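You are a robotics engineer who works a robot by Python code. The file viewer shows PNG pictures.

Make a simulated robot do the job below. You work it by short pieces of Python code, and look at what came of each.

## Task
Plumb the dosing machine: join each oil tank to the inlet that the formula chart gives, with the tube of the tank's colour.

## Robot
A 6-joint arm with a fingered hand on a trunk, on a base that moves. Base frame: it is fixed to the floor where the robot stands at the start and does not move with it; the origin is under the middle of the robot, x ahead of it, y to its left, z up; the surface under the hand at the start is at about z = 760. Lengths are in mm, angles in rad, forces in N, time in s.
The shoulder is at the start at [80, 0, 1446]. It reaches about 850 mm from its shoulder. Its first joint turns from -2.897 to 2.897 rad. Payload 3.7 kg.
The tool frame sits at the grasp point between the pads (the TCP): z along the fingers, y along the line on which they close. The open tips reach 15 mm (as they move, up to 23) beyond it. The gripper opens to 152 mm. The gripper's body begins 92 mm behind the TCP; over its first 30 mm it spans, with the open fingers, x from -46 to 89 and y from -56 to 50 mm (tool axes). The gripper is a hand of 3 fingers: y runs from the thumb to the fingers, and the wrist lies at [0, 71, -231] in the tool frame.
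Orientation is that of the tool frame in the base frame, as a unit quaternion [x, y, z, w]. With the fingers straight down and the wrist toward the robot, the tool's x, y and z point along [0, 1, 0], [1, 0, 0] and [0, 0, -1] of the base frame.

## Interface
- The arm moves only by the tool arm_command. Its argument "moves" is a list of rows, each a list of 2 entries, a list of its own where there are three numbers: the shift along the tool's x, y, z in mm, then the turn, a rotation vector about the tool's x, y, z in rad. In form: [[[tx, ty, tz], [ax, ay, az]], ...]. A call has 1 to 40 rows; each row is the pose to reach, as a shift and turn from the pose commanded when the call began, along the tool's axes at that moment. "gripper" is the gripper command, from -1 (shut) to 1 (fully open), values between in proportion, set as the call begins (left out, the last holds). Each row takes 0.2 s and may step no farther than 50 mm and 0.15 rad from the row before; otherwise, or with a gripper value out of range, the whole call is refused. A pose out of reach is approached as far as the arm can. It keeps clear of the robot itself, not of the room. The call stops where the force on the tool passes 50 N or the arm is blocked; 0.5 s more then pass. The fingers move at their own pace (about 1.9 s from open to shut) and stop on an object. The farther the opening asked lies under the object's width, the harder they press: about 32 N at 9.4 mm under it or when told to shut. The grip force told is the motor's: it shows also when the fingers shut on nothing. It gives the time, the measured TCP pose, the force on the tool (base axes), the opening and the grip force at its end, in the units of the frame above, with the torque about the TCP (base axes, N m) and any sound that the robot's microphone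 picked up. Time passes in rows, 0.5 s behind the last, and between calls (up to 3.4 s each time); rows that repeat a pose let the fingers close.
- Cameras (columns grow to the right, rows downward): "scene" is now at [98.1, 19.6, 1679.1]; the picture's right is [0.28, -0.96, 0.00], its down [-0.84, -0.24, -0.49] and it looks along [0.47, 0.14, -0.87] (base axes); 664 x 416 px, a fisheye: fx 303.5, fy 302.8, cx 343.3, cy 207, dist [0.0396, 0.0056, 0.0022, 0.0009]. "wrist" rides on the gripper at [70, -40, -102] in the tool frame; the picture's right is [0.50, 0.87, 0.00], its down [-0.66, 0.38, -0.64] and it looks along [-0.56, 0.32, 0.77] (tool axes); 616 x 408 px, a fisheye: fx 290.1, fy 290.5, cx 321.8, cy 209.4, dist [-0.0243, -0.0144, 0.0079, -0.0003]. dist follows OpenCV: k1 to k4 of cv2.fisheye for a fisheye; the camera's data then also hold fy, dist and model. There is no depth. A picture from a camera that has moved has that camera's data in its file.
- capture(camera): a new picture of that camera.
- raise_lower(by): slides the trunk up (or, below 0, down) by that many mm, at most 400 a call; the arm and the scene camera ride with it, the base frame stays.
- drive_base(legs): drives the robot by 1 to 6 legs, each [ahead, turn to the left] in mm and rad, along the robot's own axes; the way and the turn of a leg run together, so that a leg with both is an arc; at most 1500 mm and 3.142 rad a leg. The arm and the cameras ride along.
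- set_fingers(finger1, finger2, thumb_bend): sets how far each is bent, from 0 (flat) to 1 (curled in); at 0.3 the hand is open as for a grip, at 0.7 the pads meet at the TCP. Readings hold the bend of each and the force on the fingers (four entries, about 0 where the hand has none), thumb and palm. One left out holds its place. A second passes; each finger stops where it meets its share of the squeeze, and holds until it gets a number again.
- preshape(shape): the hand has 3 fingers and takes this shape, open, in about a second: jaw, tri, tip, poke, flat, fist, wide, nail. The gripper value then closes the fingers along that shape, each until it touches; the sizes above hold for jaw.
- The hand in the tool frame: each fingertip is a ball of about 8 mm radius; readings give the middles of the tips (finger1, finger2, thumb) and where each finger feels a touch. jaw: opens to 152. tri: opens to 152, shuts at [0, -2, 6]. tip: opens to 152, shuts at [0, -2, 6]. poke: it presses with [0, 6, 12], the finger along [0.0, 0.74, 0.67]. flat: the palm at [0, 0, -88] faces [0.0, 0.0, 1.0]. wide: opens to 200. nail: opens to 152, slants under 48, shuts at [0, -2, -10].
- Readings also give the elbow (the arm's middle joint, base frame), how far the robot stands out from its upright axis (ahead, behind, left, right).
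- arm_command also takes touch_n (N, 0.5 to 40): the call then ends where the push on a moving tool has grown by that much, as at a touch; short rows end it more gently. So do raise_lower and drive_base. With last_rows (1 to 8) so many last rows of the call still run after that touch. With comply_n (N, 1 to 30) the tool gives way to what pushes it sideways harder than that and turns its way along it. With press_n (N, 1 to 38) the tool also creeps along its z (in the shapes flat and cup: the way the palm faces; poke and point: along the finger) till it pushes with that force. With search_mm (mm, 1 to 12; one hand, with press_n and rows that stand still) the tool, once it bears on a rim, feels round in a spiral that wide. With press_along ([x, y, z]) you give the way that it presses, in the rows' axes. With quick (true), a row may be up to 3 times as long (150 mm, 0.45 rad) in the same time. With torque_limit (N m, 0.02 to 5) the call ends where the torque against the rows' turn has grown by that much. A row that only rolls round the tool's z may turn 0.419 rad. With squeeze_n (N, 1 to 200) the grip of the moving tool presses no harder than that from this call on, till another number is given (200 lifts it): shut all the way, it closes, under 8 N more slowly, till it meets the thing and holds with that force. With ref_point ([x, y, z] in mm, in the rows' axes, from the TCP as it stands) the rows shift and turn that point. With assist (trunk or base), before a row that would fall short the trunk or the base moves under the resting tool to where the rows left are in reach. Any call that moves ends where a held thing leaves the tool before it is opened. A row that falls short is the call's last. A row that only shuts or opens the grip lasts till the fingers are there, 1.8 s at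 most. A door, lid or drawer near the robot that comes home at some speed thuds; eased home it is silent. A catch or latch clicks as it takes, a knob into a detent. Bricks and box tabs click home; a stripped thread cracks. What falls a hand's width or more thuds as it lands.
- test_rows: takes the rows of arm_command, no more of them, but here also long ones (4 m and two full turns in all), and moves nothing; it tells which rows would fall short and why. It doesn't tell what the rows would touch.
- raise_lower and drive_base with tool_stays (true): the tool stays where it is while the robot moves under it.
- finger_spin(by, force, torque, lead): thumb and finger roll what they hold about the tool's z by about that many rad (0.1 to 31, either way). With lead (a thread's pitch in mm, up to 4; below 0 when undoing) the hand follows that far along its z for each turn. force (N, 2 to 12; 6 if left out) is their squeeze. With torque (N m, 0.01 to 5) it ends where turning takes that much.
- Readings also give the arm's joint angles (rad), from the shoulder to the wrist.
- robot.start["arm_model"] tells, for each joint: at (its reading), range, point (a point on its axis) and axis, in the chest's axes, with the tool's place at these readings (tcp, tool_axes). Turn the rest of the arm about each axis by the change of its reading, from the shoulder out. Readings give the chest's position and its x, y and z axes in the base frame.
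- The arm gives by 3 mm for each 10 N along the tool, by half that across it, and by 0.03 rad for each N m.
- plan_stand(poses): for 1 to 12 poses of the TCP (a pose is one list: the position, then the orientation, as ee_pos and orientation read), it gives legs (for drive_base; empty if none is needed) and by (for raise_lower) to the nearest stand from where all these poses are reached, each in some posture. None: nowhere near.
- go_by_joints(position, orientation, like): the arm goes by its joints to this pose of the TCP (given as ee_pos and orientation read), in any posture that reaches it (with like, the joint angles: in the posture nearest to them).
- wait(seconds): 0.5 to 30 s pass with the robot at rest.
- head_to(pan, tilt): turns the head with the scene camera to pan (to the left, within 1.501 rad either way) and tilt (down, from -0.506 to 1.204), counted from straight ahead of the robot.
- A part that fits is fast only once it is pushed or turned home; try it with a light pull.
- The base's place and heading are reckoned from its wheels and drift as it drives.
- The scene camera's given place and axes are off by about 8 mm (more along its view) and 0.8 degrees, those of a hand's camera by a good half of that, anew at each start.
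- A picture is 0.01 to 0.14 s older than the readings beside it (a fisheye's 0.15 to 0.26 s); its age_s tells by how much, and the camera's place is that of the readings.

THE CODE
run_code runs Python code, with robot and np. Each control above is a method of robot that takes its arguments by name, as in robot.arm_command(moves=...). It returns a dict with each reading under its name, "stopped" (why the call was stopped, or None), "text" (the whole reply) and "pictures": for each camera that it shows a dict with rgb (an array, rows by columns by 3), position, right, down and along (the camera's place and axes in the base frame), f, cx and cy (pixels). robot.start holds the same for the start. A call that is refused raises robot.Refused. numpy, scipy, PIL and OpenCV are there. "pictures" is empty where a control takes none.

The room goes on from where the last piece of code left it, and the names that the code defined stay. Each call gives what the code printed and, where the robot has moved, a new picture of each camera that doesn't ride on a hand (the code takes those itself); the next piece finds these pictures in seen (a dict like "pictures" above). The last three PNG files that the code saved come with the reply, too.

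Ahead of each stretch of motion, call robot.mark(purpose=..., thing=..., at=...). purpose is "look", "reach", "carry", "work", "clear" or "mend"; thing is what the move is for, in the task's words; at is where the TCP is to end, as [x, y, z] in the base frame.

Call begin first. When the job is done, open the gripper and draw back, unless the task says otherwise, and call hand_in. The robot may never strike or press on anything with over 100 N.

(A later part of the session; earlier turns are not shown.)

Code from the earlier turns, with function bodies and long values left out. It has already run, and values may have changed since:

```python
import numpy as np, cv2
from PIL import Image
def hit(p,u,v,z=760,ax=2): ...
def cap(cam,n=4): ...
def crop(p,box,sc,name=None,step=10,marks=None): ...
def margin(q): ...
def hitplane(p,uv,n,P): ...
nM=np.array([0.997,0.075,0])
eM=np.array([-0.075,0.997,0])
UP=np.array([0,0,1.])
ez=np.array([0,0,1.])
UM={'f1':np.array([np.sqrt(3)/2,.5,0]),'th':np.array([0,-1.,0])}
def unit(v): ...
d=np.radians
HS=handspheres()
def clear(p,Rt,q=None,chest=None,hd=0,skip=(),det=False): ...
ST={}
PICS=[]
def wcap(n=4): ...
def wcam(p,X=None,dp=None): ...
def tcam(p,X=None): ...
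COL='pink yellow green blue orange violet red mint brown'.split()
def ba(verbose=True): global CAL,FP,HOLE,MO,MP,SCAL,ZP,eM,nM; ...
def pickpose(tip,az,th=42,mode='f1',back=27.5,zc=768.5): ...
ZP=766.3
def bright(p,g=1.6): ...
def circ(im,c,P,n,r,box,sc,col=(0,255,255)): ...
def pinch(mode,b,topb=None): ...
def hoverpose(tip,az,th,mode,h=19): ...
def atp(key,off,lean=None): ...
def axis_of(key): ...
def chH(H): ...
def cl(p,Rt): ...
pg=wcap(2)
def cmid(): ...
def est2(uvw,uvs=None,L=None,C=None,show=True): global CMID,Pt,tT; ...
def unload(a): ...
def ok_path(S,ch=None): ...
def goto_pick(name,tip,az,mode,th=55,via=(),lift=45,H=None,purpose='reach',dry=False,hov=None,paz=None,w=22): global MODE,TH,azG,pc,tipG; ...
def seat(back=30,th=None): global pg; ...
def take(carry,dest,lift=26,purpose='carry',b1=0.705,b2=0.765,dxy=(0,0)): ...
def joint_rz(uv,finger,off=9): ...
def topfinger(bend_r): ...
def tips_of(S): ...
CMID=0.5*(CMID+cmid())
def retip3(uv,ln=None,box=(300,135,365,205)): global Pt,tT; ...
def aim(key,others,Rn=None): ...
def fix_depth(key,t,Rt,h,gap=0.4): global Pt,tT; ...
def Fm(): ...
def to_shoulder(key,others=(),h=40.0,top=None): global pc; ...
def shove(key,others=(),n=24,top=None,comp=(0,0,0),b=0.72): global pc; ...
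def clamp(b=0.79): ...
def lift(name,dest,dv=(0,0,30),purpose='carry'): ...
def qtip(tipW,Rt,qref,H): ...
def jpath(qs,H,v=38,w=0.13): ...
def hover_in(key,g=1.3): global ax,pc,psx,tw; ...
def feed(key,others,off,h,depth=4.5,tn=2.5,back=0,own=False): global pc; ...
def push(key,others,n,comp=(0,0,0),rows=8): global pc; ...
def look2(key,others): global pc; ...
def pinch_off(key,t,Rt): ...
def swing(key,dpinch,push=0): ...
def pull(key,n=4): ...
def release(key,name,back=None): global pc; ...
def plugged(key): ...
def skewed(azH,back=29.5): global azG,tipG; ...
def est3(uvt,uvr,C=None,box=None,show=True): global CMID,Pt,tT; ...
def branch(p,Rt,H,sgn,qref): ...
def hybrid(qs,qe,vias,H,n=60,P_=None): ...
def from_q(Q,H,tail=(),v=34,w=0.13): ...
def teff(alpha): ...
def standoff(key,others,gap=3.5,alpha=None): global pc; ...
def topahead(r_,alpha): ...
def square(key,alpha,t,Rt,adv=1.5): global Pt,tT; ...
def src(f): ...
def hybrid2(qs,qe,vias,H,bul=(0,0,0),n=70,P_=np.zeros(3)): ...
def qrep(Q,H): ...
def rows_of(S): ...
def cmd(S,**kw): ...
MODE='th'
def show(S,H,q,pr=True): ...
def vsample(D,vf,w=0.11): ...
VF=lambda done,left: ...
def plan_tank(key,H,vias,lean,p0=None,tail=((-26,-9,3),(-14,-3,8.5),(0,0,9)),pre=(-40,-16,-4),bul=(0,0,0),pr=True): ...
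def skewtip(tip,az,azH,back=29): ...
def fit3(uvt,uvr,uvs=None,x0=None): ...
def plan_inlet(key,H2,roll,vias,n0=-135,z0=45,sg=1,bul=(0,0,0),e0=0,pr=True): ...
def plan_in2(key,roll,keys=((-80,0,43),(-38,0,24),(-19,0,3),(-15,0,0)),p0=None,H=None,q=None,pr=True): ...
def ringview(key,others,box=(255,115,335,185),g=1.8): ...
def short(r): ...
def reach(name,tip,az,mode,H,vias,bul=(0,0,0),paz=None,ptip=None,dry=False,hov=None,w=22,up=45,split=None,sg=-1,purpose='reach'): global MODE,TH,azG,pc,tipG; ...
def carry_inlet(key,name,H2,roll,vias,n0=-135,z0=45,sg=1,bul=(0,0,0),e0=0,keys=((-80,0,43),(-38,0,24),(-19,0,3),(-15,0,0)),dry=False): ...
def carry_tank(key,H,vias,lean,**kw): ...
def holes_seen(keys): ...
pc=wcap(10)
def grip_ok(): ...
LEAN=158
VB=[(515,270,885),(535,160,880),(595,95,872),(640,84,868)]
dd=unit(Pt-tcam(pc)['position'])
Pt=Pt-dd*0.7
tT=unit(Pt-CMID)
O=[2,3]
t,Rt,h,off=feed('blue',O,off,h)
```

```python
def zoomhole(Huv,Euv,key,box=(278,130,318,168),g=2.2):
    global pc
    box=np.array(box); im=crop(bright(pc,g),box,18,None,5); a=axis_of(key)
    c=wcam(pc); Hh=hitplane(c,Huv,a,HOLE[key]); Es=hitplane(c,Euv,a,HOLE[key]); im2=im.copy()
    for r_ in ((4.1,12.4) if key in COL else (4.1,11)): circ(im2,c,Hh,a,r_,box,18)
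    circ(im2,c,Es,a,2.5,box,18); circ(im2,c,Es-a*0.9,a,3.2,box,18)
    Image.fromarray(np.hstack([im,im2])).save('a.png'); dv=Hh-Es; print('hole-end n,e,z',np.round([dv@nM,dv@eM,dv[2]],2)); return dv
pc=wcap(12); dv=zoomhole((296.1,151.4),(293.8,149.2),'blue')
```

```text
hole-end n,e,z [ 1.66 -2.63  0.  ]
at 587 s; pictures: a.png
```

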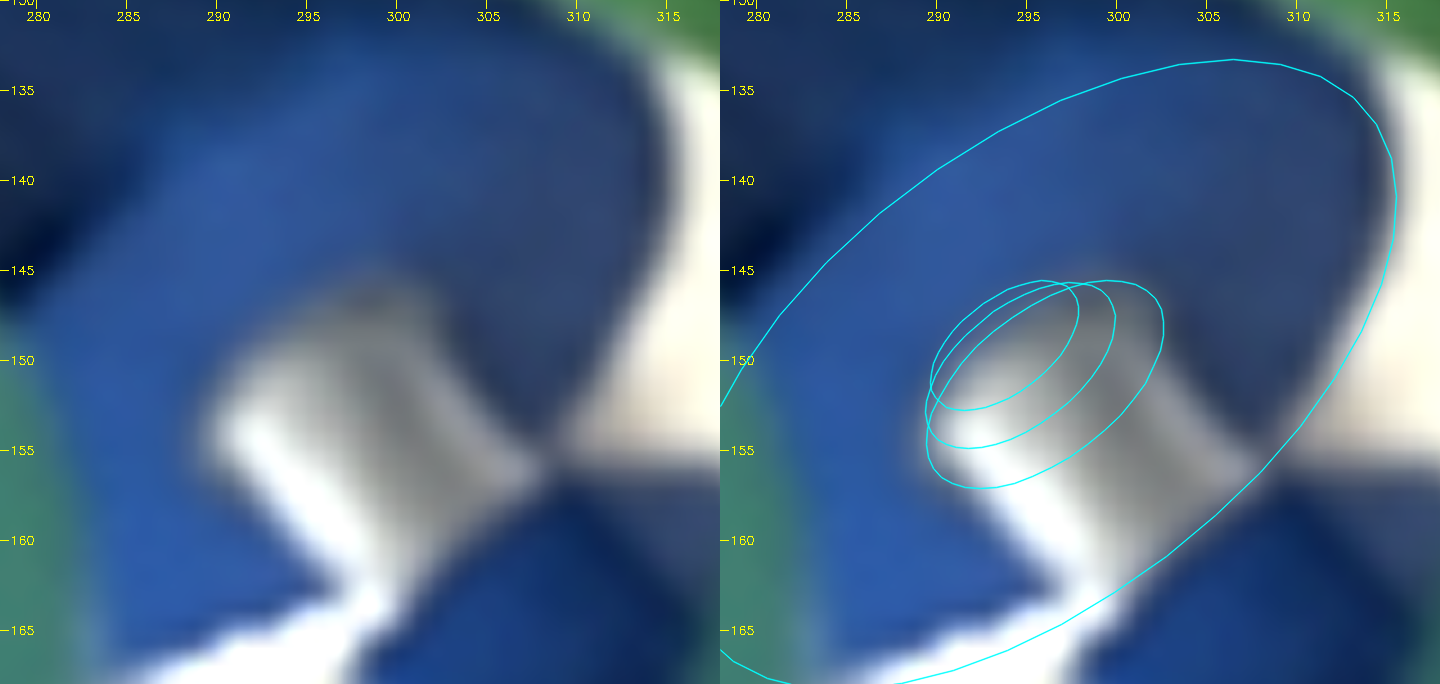

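```python
r=push('blue',O,9,comp=-nM*1.0+eM*0.0)
```

```text
p[700.8, 114.1, 895.2] F[0.3, -0.5, 7.9] ff[14.3, 14.9, 0.0]
0 touch u,s,z [-2.3 -5.4  6.4] | 8.7 world [ 3.4 -7.4 -3.1]
1 touch u,s,z [-2.8  3.5  5.7] | 7.3 world [ 6.8  0.9 -2.4]
moved n,e,z [ 0.2  0.9 -6.9] F [ 0.3 -0.5  7.9]
pose fix [ 0.1  1.3 -0.1]
end gap -7.0 off n,e [ 0.3 -1.3] misalign 3.9
at 589 s; pictures: scene, a.png
```

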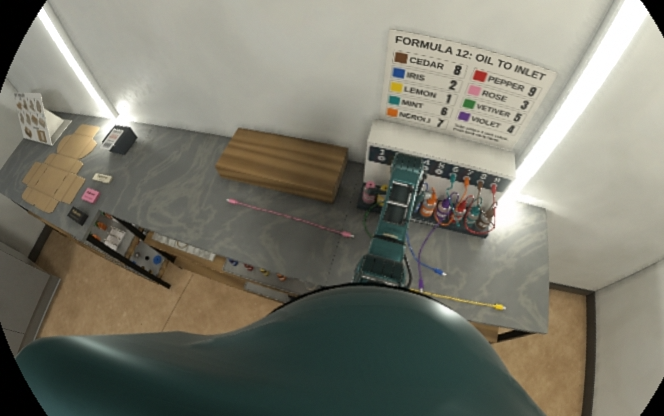

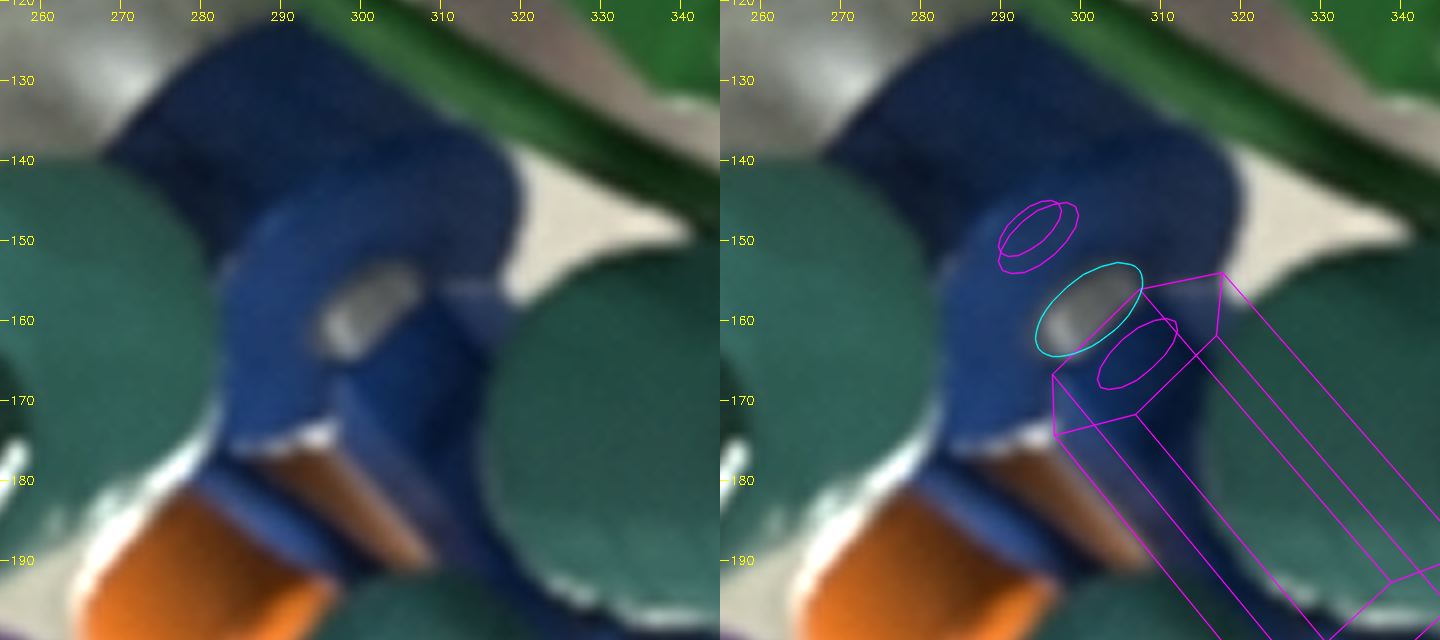

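```python
t,Rt,h,off=aim('blue',O); pinch_off('blue',t,Rt)
pinch(MODE,0.83)
r=push('blue',O,17,comp=-nM*1.5+eM*0.3)
```

```text
pose fix [ 0.1  1.3 -0.1]
end gap -7.0 off n,e [ 0.3 -1.3] misalign 3.9
pinch centre n,e,z [ 0.4  0.  21.5]
p[701.1, 113.6, 894.3] F[0.0, -0.6, 7.9] ff[15.2, 15.9, 0.0]
p[700.2, 113.9, 889.0] F[-0.3, -0.6, 16.0] ff[16.0, 17.2, 0.0] HEARD snap
0 touch u,s,z [-3.3 -3.   5.2] | 6.9 world [ 4.3 -5.1 -1.5]
1 touch u,s,z [-2.   4.3  5.6] | 7.3 world [ 6.5  1.9 -2.8]
moved n,e,z [-0.9  0.4 -5.3] F [-0.4 -0.6 16. ]
pose fix [ 0.4  0.4 -0.2]
end gap -14.0 off n,e [ 0.6 -1.3] misalign 3.4
at 591 s; pictures: scene, a.png
```

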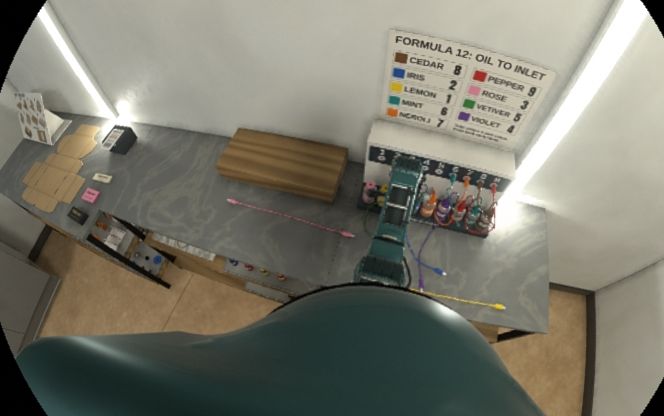

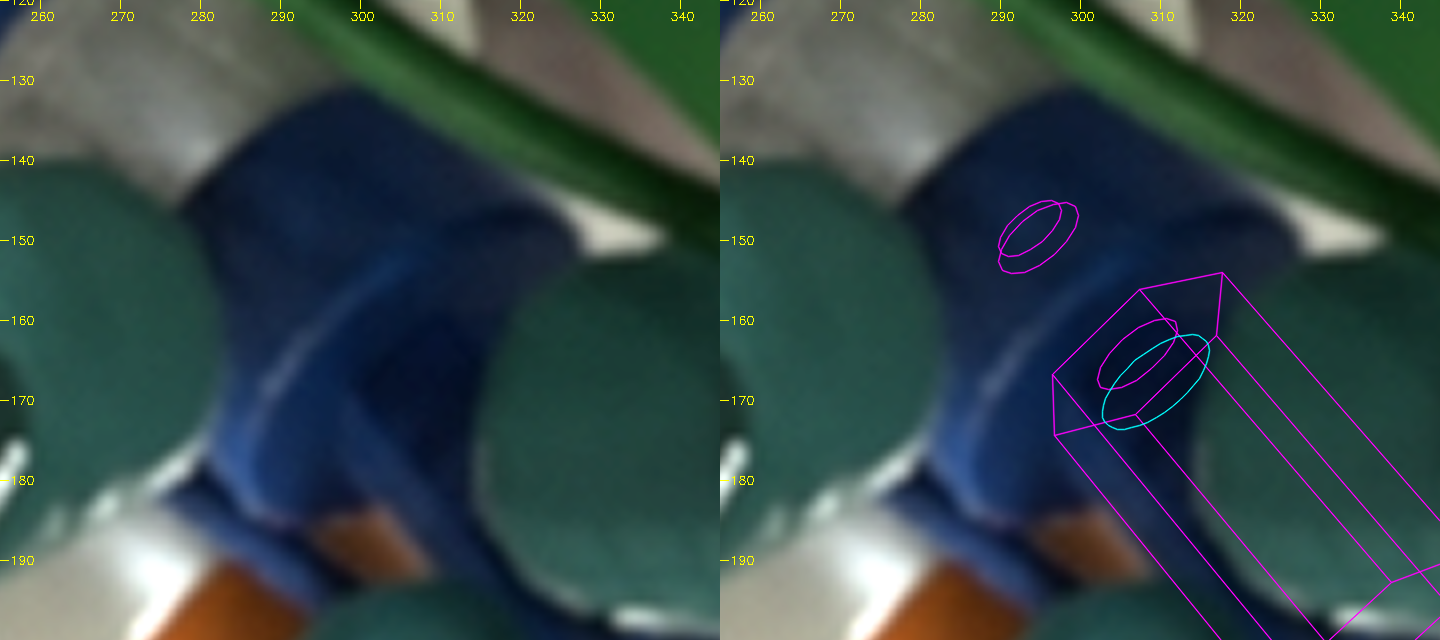

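```python
ok=pull('blue')
if ok:
    release('blue','blue tube',back=-nM*55+eM*8+UP*52)
    Image.fromarray(cv2.resize(bright(pc,1.3)['rgb'],None,fx=1.8,fy=1.8,interpolation=cv2.INTER_CUBIC)).save('b.png')
```

```text
p[700.9, 113.5, 892.4] F[-2.1, 0.0, -4.1] ff[14.5, 14.6, 0.0]
pull moved 3.4 F along 4.1
p[703.0, 113.3, 892.3] F[-1.0, 0.0, 1.1] ff[0.0, 0.0, 0.0]
rows 5 margin 0.06 clear 1.8 dq 0.12 q end [ 0.001  0.308  0.     1.655 -0.032 -1.944  0.458]
p[647.1, 117.2, 943.6] F[-0.1, -0.2, -0.2] ff[0.1, 0.0, 0.0]
at 595 s; pictures: scene, a.png, b.png
```

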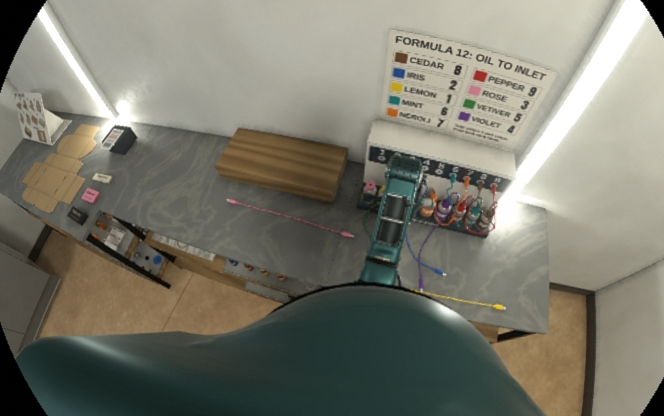

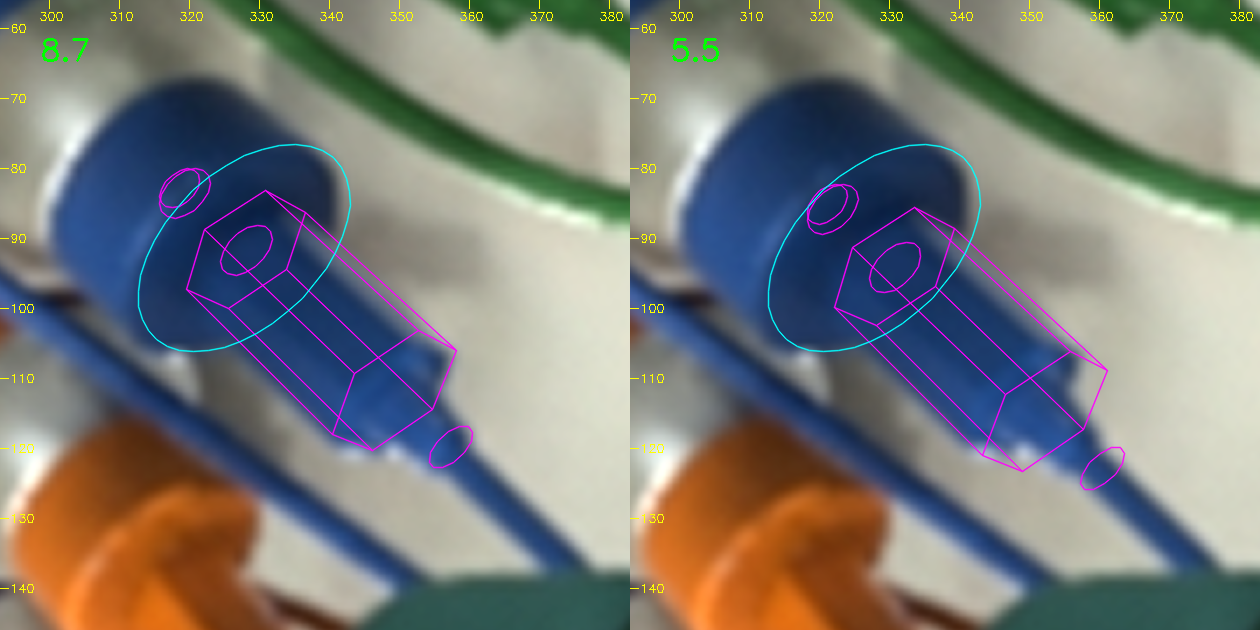

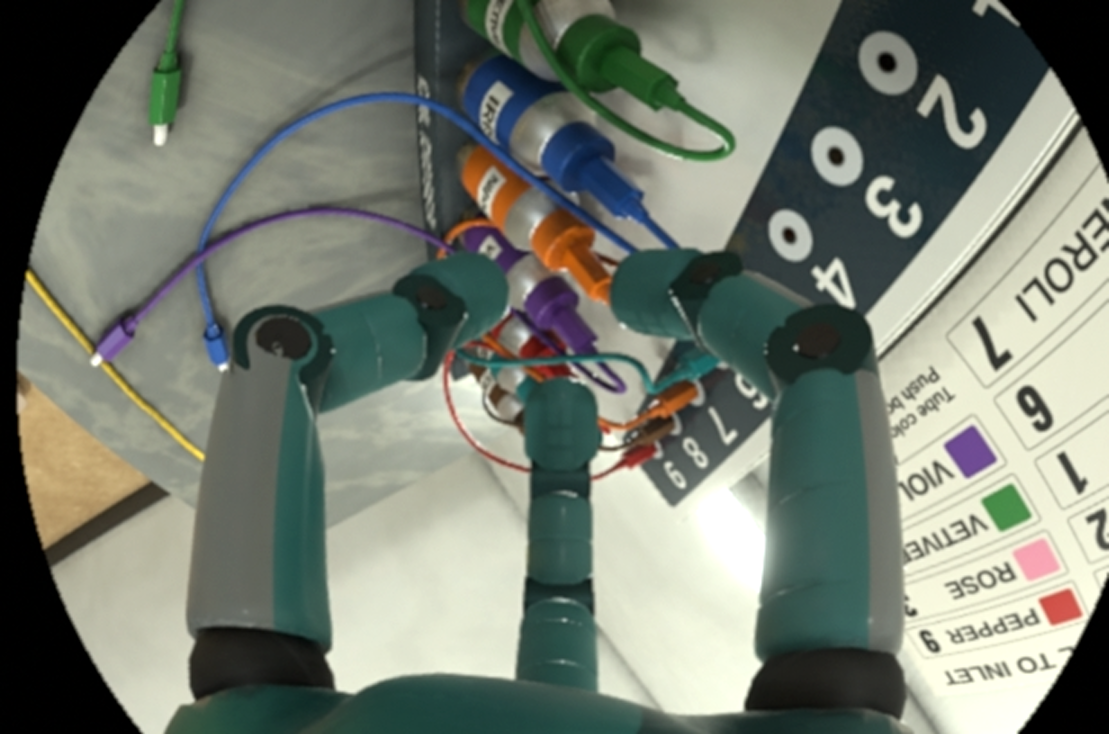

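```python
c=wcam(pc)
def wplug(a,b,k=1.8):
    A=hit(c,a[0]/k,a[1]/k,ZP); B=hit(c,b[0]/k,b[1]/k,ZP); az=np.degrees(np.arctan2(*(A-B)[1::-1])); print(A.round(1),round(az,1),round(np.linalg.norm(A-B),1)); return A,az
tipGr,azGr=wplug((160,138),(172,55)); tipVr,azVr=wplug((96,360),(133,317)); tipBr,azBr=wplug((222,366),(211,321))
def opts(tip,az,modes=('th','f1'),Hs=(1100,1150,1200,1250,1300,1350)):
    for mode in modes:
        pk,Rh=pickpose(tip,az,55,mode,30,769.8); out=[]
        for Ht in Hs:
            q=branch(pk,Rh,Ht,-1,None)
            if q is not None: out.append((Ht,round(float(margin(q)),2),round(float(q[3]),2),round(clear(pk,Rh,q,chH(Ht),ST['hd'],skip=('table',)))))
        print(mode,round(az),cl(pk,Rh),out,branch(pk,Rh,out[-1][0],-1,None) if out else '')
for az in (azGr,-100): opts(skewtip(tipGr,azGr,az),az)
for az in (azVr,-142): opts(skewtip(tipVr,azVr,az),az)
```

```text
[553.8 114.8 766.5] -110.0 39.4
[464.1   5.2 766.5] -157.4 40.7
[536.9 -52.3 766.5] -100.2 43.1
th -110 {'wood': (-20.2, 43), 'table': (7.5, 0), 'tanks': (27.5, 42)} [(1100, -0.34, 0.83, -20), (1150, -0.35, 0.46, -20)] [-0.372  0.864  0.     0.456 -1.442 -2.355 -1.303]
f1 -110 {'table': (7.5, 10), 'tanks': (22.8, 39), 'caps': (22.9, 39)} [(1100, 0.1, 1.63, 23), (1150, 0.17, 1.53, 23), (1200, 0.05, 1.39, 23), (1250, -0.08, 1.21, 23), (1300, -0.05, 0.97, 23), (1350, 0.19, 0.54, 23)] [-0.373  0.588  0.     0.545 -0.864 -1.194 -2.812]
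th -100 {'table': (7.5, 0), 'wood': (8.4, 43), 'tanks': (50.5, 33)} [(1100, -0.2, 1.09, 8), (1150, -0.23, 0.87, 8), (1200, -0.21, 0.43, 8)] [-0.424  0.78   0.     0.426 -1.397 -2.222 -1.178]
f1 -100 {'table': (7.5, 10), 'tanks': (28.6, 39), 'caps': (29.5, 39)} [(1100, 0.14, 1.77, 29), (1150, 0.26, 1.67, 29), (1200, 0.19, 1.54, 29), (1250, 0.07, 1.37, 29), (1300, -0.07, 1.16, 29), (1350, -0.02, 0.85, 29)] [-0.399  0.42   0.     0.855 -0.838 -1.183 -3.025]
th -157 {'caps': (-53.8, 43), 'tanks': (-48.9, 43), 'p_blue': (-34.0, 43)} [(1100, -0.68, 0.7, -54)] [ 0.122  0.842  0.     0.699 -1.709 -2.689 -1.682]
f1 -157 {'table': (7.5, 10), 'p_green': (33.6, 43), 'p_blue': (38.2, 43)} [(1100, -0.14, 1.54, 34), (1150, -0.11, 1.44, 34), (1200, -0.03, 1.3, 34), (1250, 0.11, 1.11, 34), (1300, 0.27, 0.83, 34)] [ 0.059  0.548  0.     0.832 -0.753 -1.634 -2.729]
th -142 {'tanks': (-33.3, 43), 'caps': (-27.3, 43), 'p_green': (-18.0, 43)} [(1100, -0.48, 1.01, -33), (1150, -0.52, 0.77, -33)] [ 0.02   0.713  0.     0.766 -1.592 -2.528 -1.536]
f1 -142 {'table': (7.5, 10), 'tanks': (67.0, 41), 'p_green': (67.0, 43)} [(1100, -0.05, 1.72, 67), (1150, 0.05, 1.62, 67), (1200, -0.06, 1.49, 67), (1250, -0.09, 1.32, 67), (1300, 0.06, 1.09, 67), (1350, 0.24, 0.76, 67)] [-0.014  0.474  0.     0.76  -0.803 -1.399 -2.76 ]
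at 595 s; pictures: none, as the robot has not moved
```

```python
sv=(Pt.copy(),tT.copy(),MODE); MODE='f1'; u=UM['f1']; tT=u*np.sin(d(44))+ez*np.cos(d(44)); Pt=-8.8*u+ez*9.5+tT*27
for key in (5,4):
  for roll in (-10,10,25,40):
    p,Rt=atp(key,(-15,0,0),roll); p2,_=atp(key,(8.7,0,0),roll); out=[]
    for Ht in (1300,1375):
        for sg in (1,-1):
            q=branch(p,Rt,Ht,sg,None); q2=branch(p2,Rt,Ht,sg,None); out.append(None if q is None or q2 is None else (Ht,q[3:].round(2).tolist(),float(round(min(margin(q),margin(q2)),2))))
    print(key,roll,cl(p2,Rt),out)
Pt,tT,MODE=sv
for Ht in (1150,1330,1350,1360):
    pk,Rh=pickpose(tipGr,-108,55,'f1',30,769.8); print(Ht,branch(pk,Rh,Ht,-1,None))
print([(i,PICS[i]['tp'].round(),PICS[i]['q'].round(2),round(PICS[i]['ch'][2])) for i in range(88,112,3)])
```

```text
5 -10 {'body': (-2.2, 0), 'p_6': (0.8, 5), 'p_violet': (22.9, 6)} [(1300, [1.43, -2.23, 1.88, -2.42], -0.92), (1300, [1.43, 0.92, -1.88, 0.72], 0.13), (1375, [1.23, -2.27, 1.72, -2.62], -0.76), (1375, [1.23, 0.87, -1.72, 0.52], 0.29)]
5 10 {'body': (-2.2, 0), 'p_6': (6.3, 5), 'p_blue': (22.9, 11)} [(1300, [1.61, -2.58, 1.9, -2.45], -0.94), (1300, [1.61, 0.56, -1.9, 0.69], 0.11), (1375, [1.44, -2.61, 1.69, -2.58], -0.73), (1375, [1.44, 0.53, -1.69, 0.56], 0.31)]
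5 25 {'body': (-2.2, 0), 'p_blue': (12.7, 11), 'p_6': (13.3, 5)} [(1300, [1.69, -2.88, 1.88, -2.51], -0.92), (1300, [1.69, 0.26, -1.88, 0.63], 0.12), (1375, [1.52, -2.89, 1.65, -2.58], -0.69), (1375, [1.52, 0.25, -1.65, 0.57], 0.36)]
5 40 {'body': (-2.2, 0), 'p_blue': (1.6, 12), 'p_orange': (17.4, 10)} [(1300, [1.7, 3.11, 1.82, -2.57], -0.86), (1300, [1.7, -0.03, -1.82, 0.57], 0.19), (1375, [1.52, 3.11, 1.57, -2.56], -0.61), (1375, [1.52, -0.03, -1.57, 0.58], 0.44)]
4 -10 {'body': (-2.2, 0), 'p_orange': (21.9, 5), 'p_blue': (29.6, 5)} [(1300, [1.53, -2.24, 1.85, -2.33], -0.89), (1300, [1.53, 0.9, -1.85, 0.81], 0.16), (1375, [1.33, -2.28, 1.69, -2.53], -0.73), (1375, [1.33, 0.86, -1.69, 0.61], 0.32)]
4 10 {'body': (-2.2, 0), 'p_green': (23.5, 11), 'p_blue': (25.0, 10)} [(1300, [1.68, -2.61, 1.88, -2.37], -0.92), (1300, [1.68, 0.53, -1.88, 0.78], 0.12), (1375, [1.51, -2.64, 1.67, -2.49], -0.71), (1375, [1.51, 0.5, -1.67, 0.65], 0.34)]
4 25 {'body': (-2.2, 0), 'p_green': (13.2, 11), 'p_blue': (19.8, 10)} [(1300, [1.72, -2.91, 1.88, -2.42], -0.92), (1300, [1.72, 0.23, -1.88, 0.72], 0.13), (1375, [1.55, -2.92, 1.64, -2.48], -0.68), (1375, [1.55, 0.22, -1.64, 0.66], 0.37)]
4 40 {'body': (-2.2, 0), 'p_green': (1.6, 12), 'p_blue': (14.4, 10)} [(1300, [1.7, 3.07, 1.83, -2.48], -0.87), (1300, [1.7, -0.07, -1.83, 0.66], 0.18), (1375, [1.53, 3.07, 1.58, -2.46], -0.62), (1375, [1.53, -0.07, -1.58, 0.68], 0.43)]
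1150 [-0.38   0.462  0.     1.561 -0.807 -1.792  2.799]
1330 [-0.38   0.487  0.     0.821 -0.823 -1.291 -2.968]
1350 [-0.38   0.541  0.     0.636 -0.856 -1.204 -2.866]
1360 [-0.38   0.59   0.     0.495 -0.885 -1.145 -2.79 ]
[(88, array([ 734., -134.,  896.]), array([ 0.78,  0.68,  0.  ,  0.72,  1.36, -0.72,  2.24]), 1349), (91, array([ 556., -315.,  781.]), array([ 0.62,  0.97,  0.  ,  0.77, -0.66, -1.31,  2.7 ]), 1101), (94, array([ 577., -307.,  825.]), array([ 0.59,  1.06,  0.  ,  0.72, -0.67, -1.36,  2.69]), 1101), (97, array([ 553., -315.,  782.]), array([ 0.62,  0.96,  0.  ,  0.79, -0.67, -1.31,  2.69]), 1101), (100, array([743., -61., 950.]), array([ 0.58,  0.66,  0.  ,  1.1 ,  0.54, -1.71,  0.1 ]), 1375), (103, array([756., -62., 941.]), array([ 0.55,  0.75,  0.  ,  0.91,  0.5 , -1.68,  0.11]), 1375), (106, array([763., -59., 945.]), array([ 0.54,  0.8 ,  0.  ,  0.85,  0.49, -1.66,  0.12]), 1374), (109, array([748., -66., 941.]), array([ 0.56,  0.74,  0.  ,  0.95,  0.5 , -1.7 ,  0.11]), 1376)]
at 595 s; pictures: none, as the robot has not moved
```

```python
tipS=skewtip(tipGr,azGr,-106)
pk,Rh=pickpose(tipS,-106,55,'f1',30,769.8); C=HS[:,:3]@Rh.T+pk; print(np.c_[C,HS[:,3]][36:].round())
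# green tube in 3D from two wrist pictures (after green release, after blue release) is only rough: use the scene view
psx=cap('scene',6); crop(bright(psx,1.4),(340,170,470,310),7,'a.png')
reach('green tube',tipS,-106,'f1',1150,[(590,140,1000)],paz=azGr,ptip=tipGr,dry=True)
c=wcam(PICS[-1])
```

```text
[[628. 246. 840.  12.]
 [630. 234. 856.  12.]
 [622. 225. 871.  12.]
 [648. 186. 877.  20.]
 [642. 207. 881.  20.]
 [591. 268. 878.  42.]
 [571. 295. 910.  42.]
 [551. 322. 943.  50.]]
turn,margin,clear (np.float64(2.36), np.float64(0.06), np.float64(57.0)) pick {'table': (7.5, 10), 'tanks': (24.9, 39), 'caps': (25.2, 39)} drop 260
0 [642. 119. 948.] [-0.03   0.291  0.     1.686 -0.057 -1.946  0.533] 0.06 61
1 [632. 122. 953.] [-0.088  0.271  0.     1.715 -0.108 -1.935  0.686] 0.07 69
2 [624. 125. 959.] [-0.144  0.259  0.     1.73  -0.158 -1.925  0.837] 0.08 78
3 [616. 128. 964.] [-0.196  0.256  0.     1.732 -0.208 -1.915  0.986] 0.09 87
4 [609. 130. 971.] [-0.242  0.26   0.     1.723 -0.257 -1.904  1.132] 0.1 95
5 [603. 133. 977.] [-0.282  0.272  0.     1.705 -0.304 -1.895  1.273] 0.11 104
6 [598. 135. 983.] [-0.316  0.289  0.     1.678 -0.35  -1.885  1.41 ] 0.12 112
7 [594. 137. 989.] [-0.342  0.312  0.     1.643 -0.395 -1.876  1.542] 0.13 116
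8 [591. 139. 995.] [-0.363  0.34   0.     1.601 -0.438 -1.867  1.671] 0.14 108
9 [ 590.  140. 1002.] [-0.377  0.373  0.     1.553 -0.48  -1.859  1.796] 0.15 100
10 [ 588.  142. 1008.] [-0.387  0.406  0.     1.505 -0.52  -1.85   1.917] 0.16 94
11 [ 587.  144. 1015.] [-0.393  0.437  0.     1.463 -0.56  -1.842  2.035] 0.16 91
12 [ 585.  145. 1021.] [-0.396  0.466  0.     1.429 -0.598 -1.834  2.149] 0.17 91
13 [ 584.  146. 1028.] [-0.397  0.489  0.     1.408 -0.634 -1.827  2.258] 0.18 96
14 [ 584.  148. 1034.] [-0.397  0.507  0.     1.401 -0.669 -1.82   2.361] 0.19 104
15 [ 583.  149. 1040.] [-0.395  0.519  0.     1.409 -0.702 -1.813  2.458] 0.19 115
16 [ 583.  150. 1046.] [-0.392  0.525  0.     1.431 -0.732 -1.807  2.55 ] 0.2 129
17 [ 582.  151. 1052.] [-0.389  0.527  0.     1.463 -0.761 -1.801  2.637] 0.21 132
18 [ 582.  152. 1058.] [-0.387  0.526  0.     1.504 -0.789 -1.795  2.72 ] 0.21 134
19 [ 582.  152. 1061.] [-0.385  0.525  0.     1.526 -0.803 -1.792  2.76 ] 0.21 136
rows 20 margin 0.06 clear 61.1 dq 0.15 q end [-0.385  0.525  0.     1.526 -0.803 -1.792  2.76 ]
at 595 s; pictures: a.png
```

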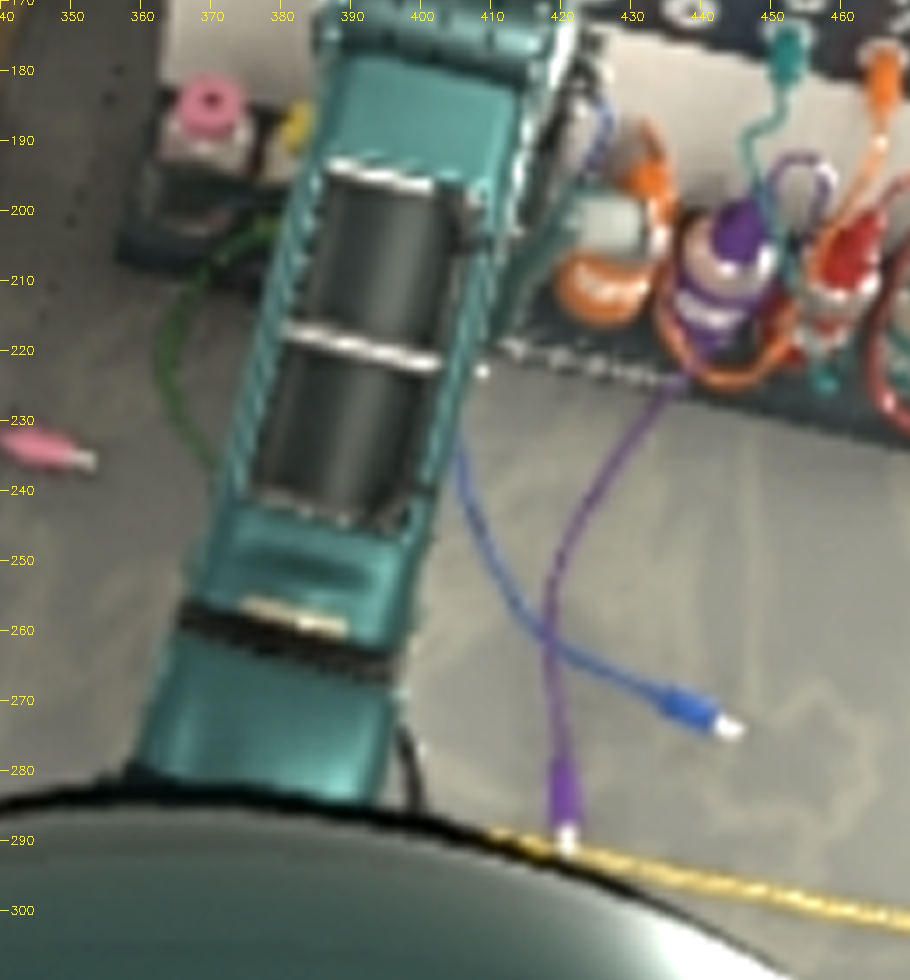

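```python
ph,Rh=hoverpose(tipS,-106,55,'f1'); print(ph-pk,[cl(ph+[0,0,z],Rh) for z in (0,25)])
if min(clear(ph+[0,0,z],Rh) for z in (0,25,50))>8:
    reach('green tube',tipS,-106,'f1',1150,[(590,140,1000)],paz=azGr,ptip=tipGr)
```

```text
[18.297  9.368 19.   ] [{'caps': (15.5, 39), 'tanks': (23.2, 36), 'p_green': (25.4, 39)}, {'p_green': (26.0, 39), 'caps': (30.7, 36), 'tanks': (33.2, 24)}]
turn,margin,clear (np.float64(2.36), np.float64(0.06), np.float64(57.0)) pick {'table': (7.5, 10), 'tanks': (24.9, 39), 'caps': (25.2, 39)} drop 260
rows 20 margin 0.06 clear 61.1 dq 0.15 q end [-0.385  0.525  0.     1.526 -0.803 -1.792  2.76 ]
p[580.7, 151.5, 1060.9] F[-0.5, 0.9, -1.2] ff[0.0, 0.1, 0.1]
p[580.2, 152.6, 802.4] F[0.7, -0.1, -0.2] ff[0.1, 0.0, 0.0]
plug [551.5 116.7 766.5] az -109.2 moved [-2.3  2. ]
at 604 s; pictures: scene, a.png
```

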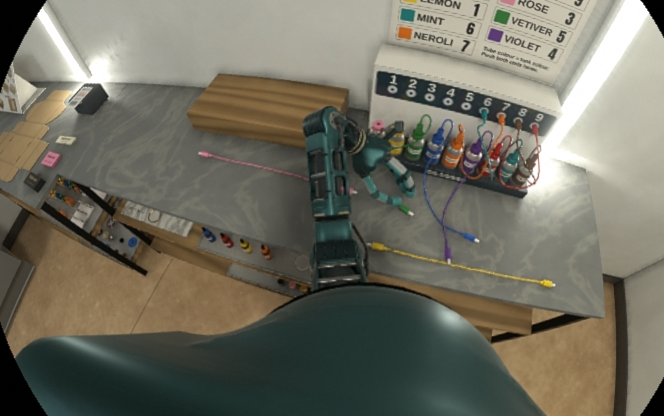

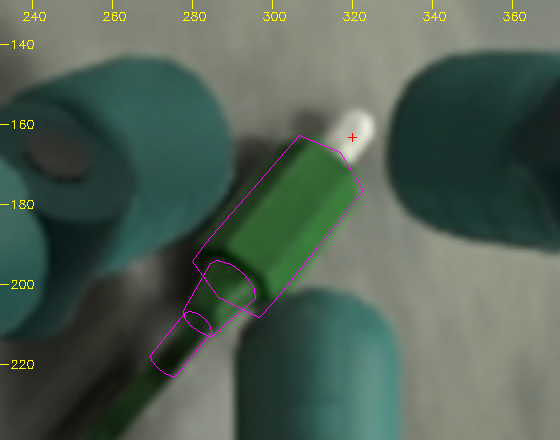

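```python
skewed(-108.0)
W=seat(back=29.5)
Image.fromarray(crop(bright(pg,1.3),(220,110,380,250),5)).save('a.png')
```

```text
{'table': (7.7, 10), 'tanks': (26.6, 39), 'caps': (27.1, 39)}
p[560.0, 142.2, 780.2] F[-0.2, -0.5, 0.6] ff[0.0, 0.0, 0.5]
down err [-0.7 -1.1 -1.7]
2 touch u,s,z [-6.   0.4  9.2] | 11.0 world [ -1.6  -3.8 -10.2]
tipsW [[544.9, 148.0, 769.3], [576.2, 136.5, 769.3]] dist 33.4
in plug frame [[27.7, -16.5, 2.8], [26.5, 16.8, 2.8]]
at 607 s; pictures: scene, a.png
```

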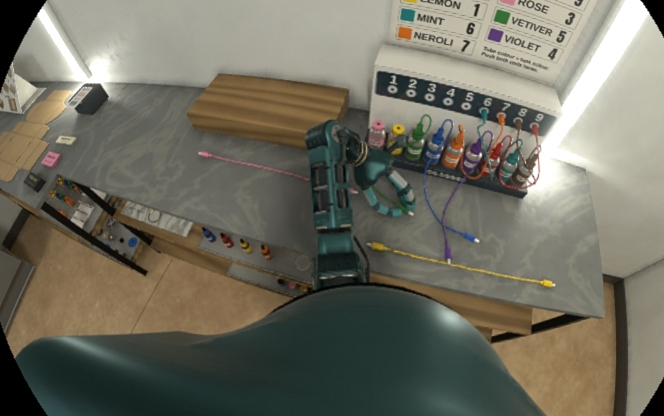

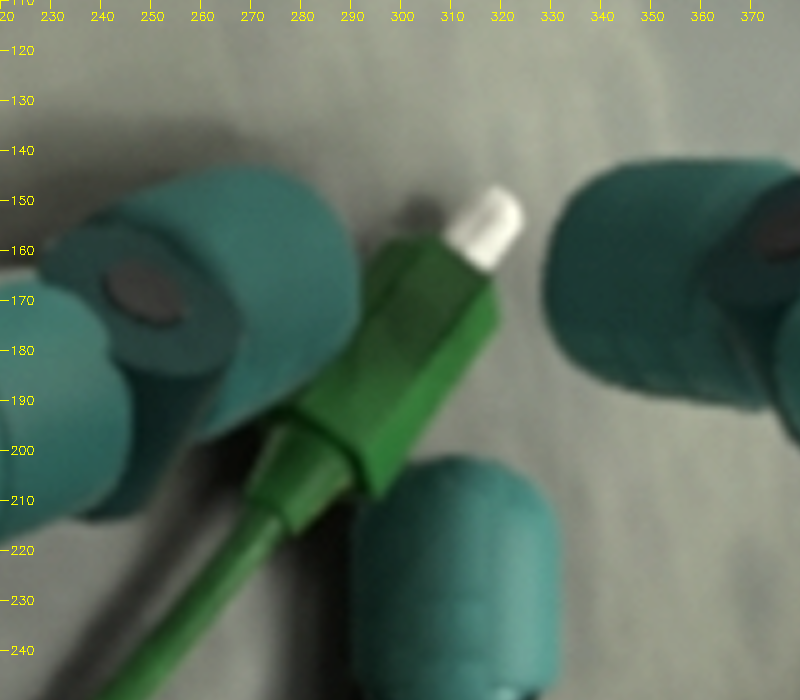

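```python
clamp()
```

```text
p[560.4, 141.9, 781.6] F[0.8, 0.6, 1.5] ff[0.0, 19.4, 16.4]
1 touch u,s,z [-1.4 -4.4  4.7] | 6.6 world [ 3.2 -4.3 -3.8]
2 touch u,s,z [-2.4  3.5  0.8] | 4.3 world [-3.1  1.8 -2.4]
tipsW [[549.6, 146.0, 774.0], [566.8, 137.3, 775.7]] dist 19.3
[[19.5, 12.3, 6.3], [-12.0, 6.9, 4.3], [0.2, -8.0, 5.7]] [0.62, 0.68, 0.69]
at 608 s; pictures: scene, a.png
```

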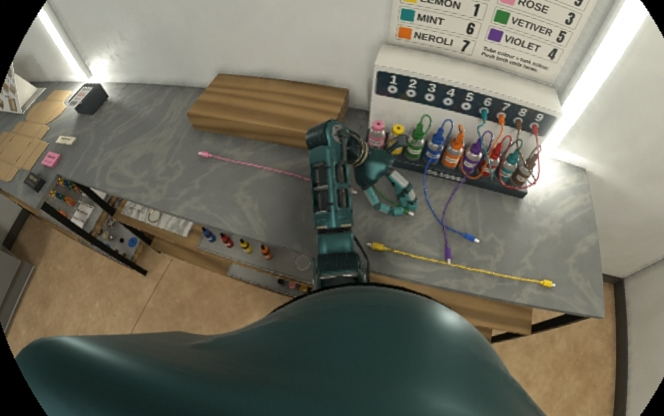

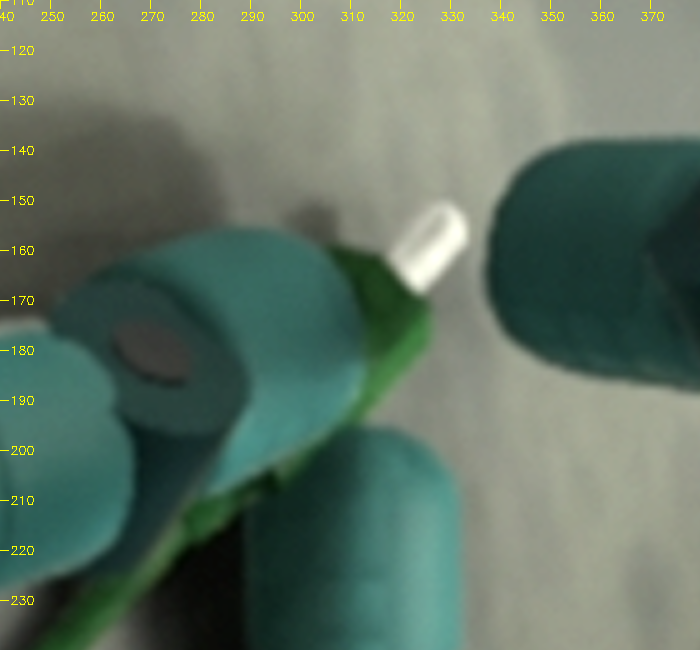

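```python
lift('green tube',HOLE[5]-nM*30,dv=(4,0,32))
box=np.array((262,140,345,228)); crop(bright(pc,1.3),box,11,'b.png',5)
```

```text
p[565.2, 141.0, 813.3] F[0.6, -0.2, 0.0] ff[0.1, 18.8, 15.8]
1 touch u,s,z [-1.4 -4.8  6.1] | 7.9 world [ 3.2 -5.5 -4.6]
2 touch u,s,z [-2.4  4.2  2.1] | 5.3 world [-4.1  1.  -3.2]
[[19.5, 12.3, 6.3], [-12.0, 6.9, 4.3], [0.2, -8.0, 5.7]]
at 609 s; pictures: scene, a.png, b.png
```

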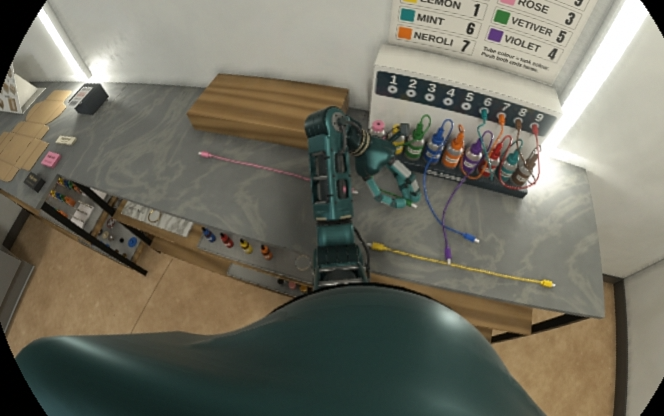

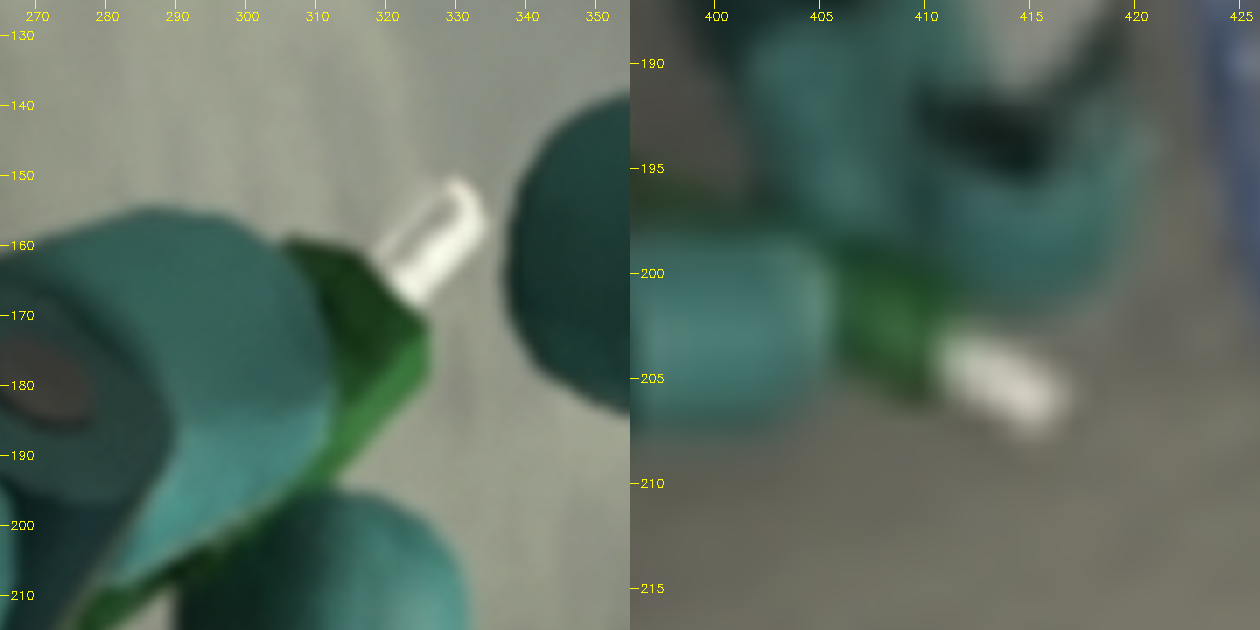

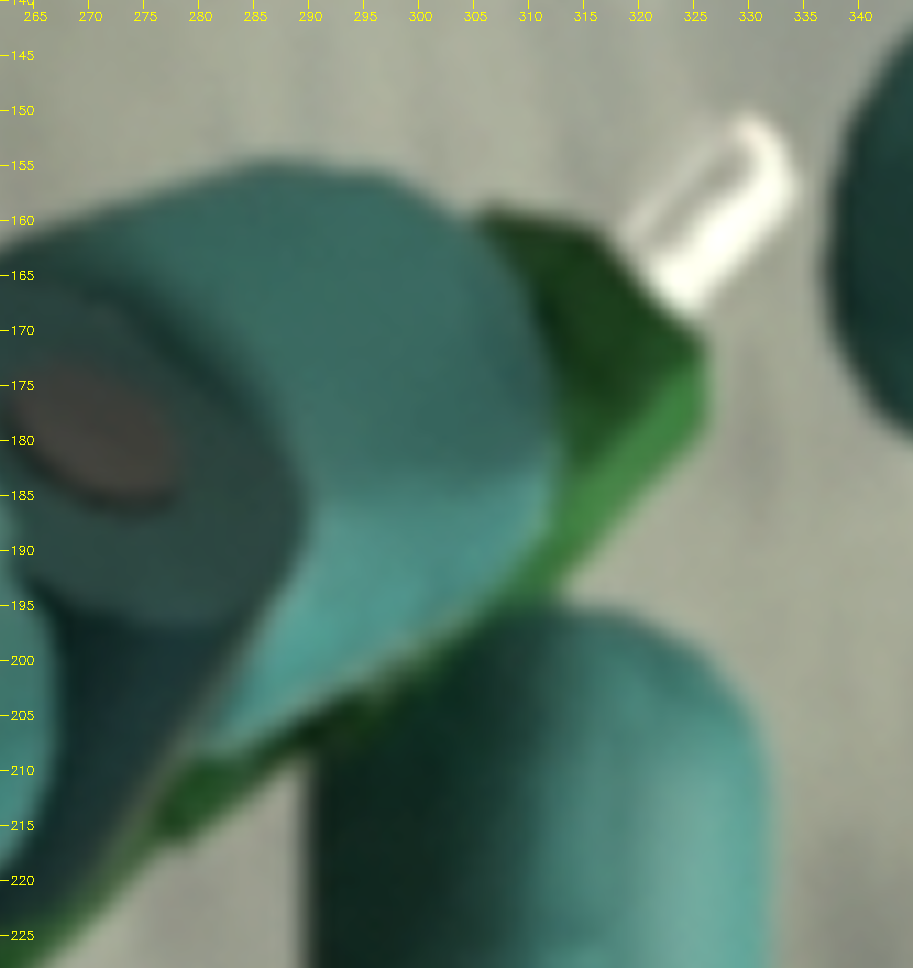

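```python
est2((326.8,157.4),(414.7,205.7),show=False); print(Pt)
est3((326.8,157.4),(275.0,213.0))
ROLL=20
for Ht in (1350,1375,1400):
    for n0 in (-135,-15,8.7):
        p,Rt=atp(5,(n0,0,45 if n0<-100 else 0),ROLL); q=branch(p,Rt,Ht,-1,None); print(Ht,n0,q,round(margin(q),2))
print(cl(p,Rt))
```

```text
L plane 152.6 L tri 152.3 res [-0.3  1.   0.2 -0. ] | tip [ 8.4  2.1 28.7] C [-7.3  2.2  9.1] alpha 38.6 side -0.2 ahead 25.1
[ 6.21   5.993 28.702]
tip [ 8.1  2.7 29.6] C [-7.3  2.2  9.1] alpha 40.2 side 3.2 ahead 25.7 L 153.5 res [ 0.2  0.2  0.5  0.5 -1.6  1.5  0.3]
1350 -135 [ 0.4    0.209  0.     2.132  0.528 -2.073  0.57 ] -0.07
1350 -15 [ 0.286  0.442  0.     1.565  0.438 -1.734  0.495] 0.27
1350 8.7 [ 0.271  0.509  0.     1.45   0.431 -1.683  0.487] 0.32
1375 -135 [ 0.4    0.167  0.     2.08   0.505 -1.99   0.518] 0.02
1375 -15 [ 0.286  0.423  0.     1.5    0.433 -1.657  0.459] 0.35
1375 8.7 [ 0.271  0.492  0.     1.382  0.428 -1.607  0.452] 0.4
1400 -135 [ 0.4    0.131  0.     2.021  0.487 -1.907  0.469] 0.1
1400 -15 [ 0.286  0.409  0.     1.426  0.432 -1.578  0.422] 0.43
1400 8.7 [ 0.271  0.482  0.     1.304  0.428 -1.527  0.415] 0.48
{'body': (0.2, 0), 'p_6': (8.2, 5), 'p_blue': (16.2, 11)}
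at 609 s; pictures: a.png
```

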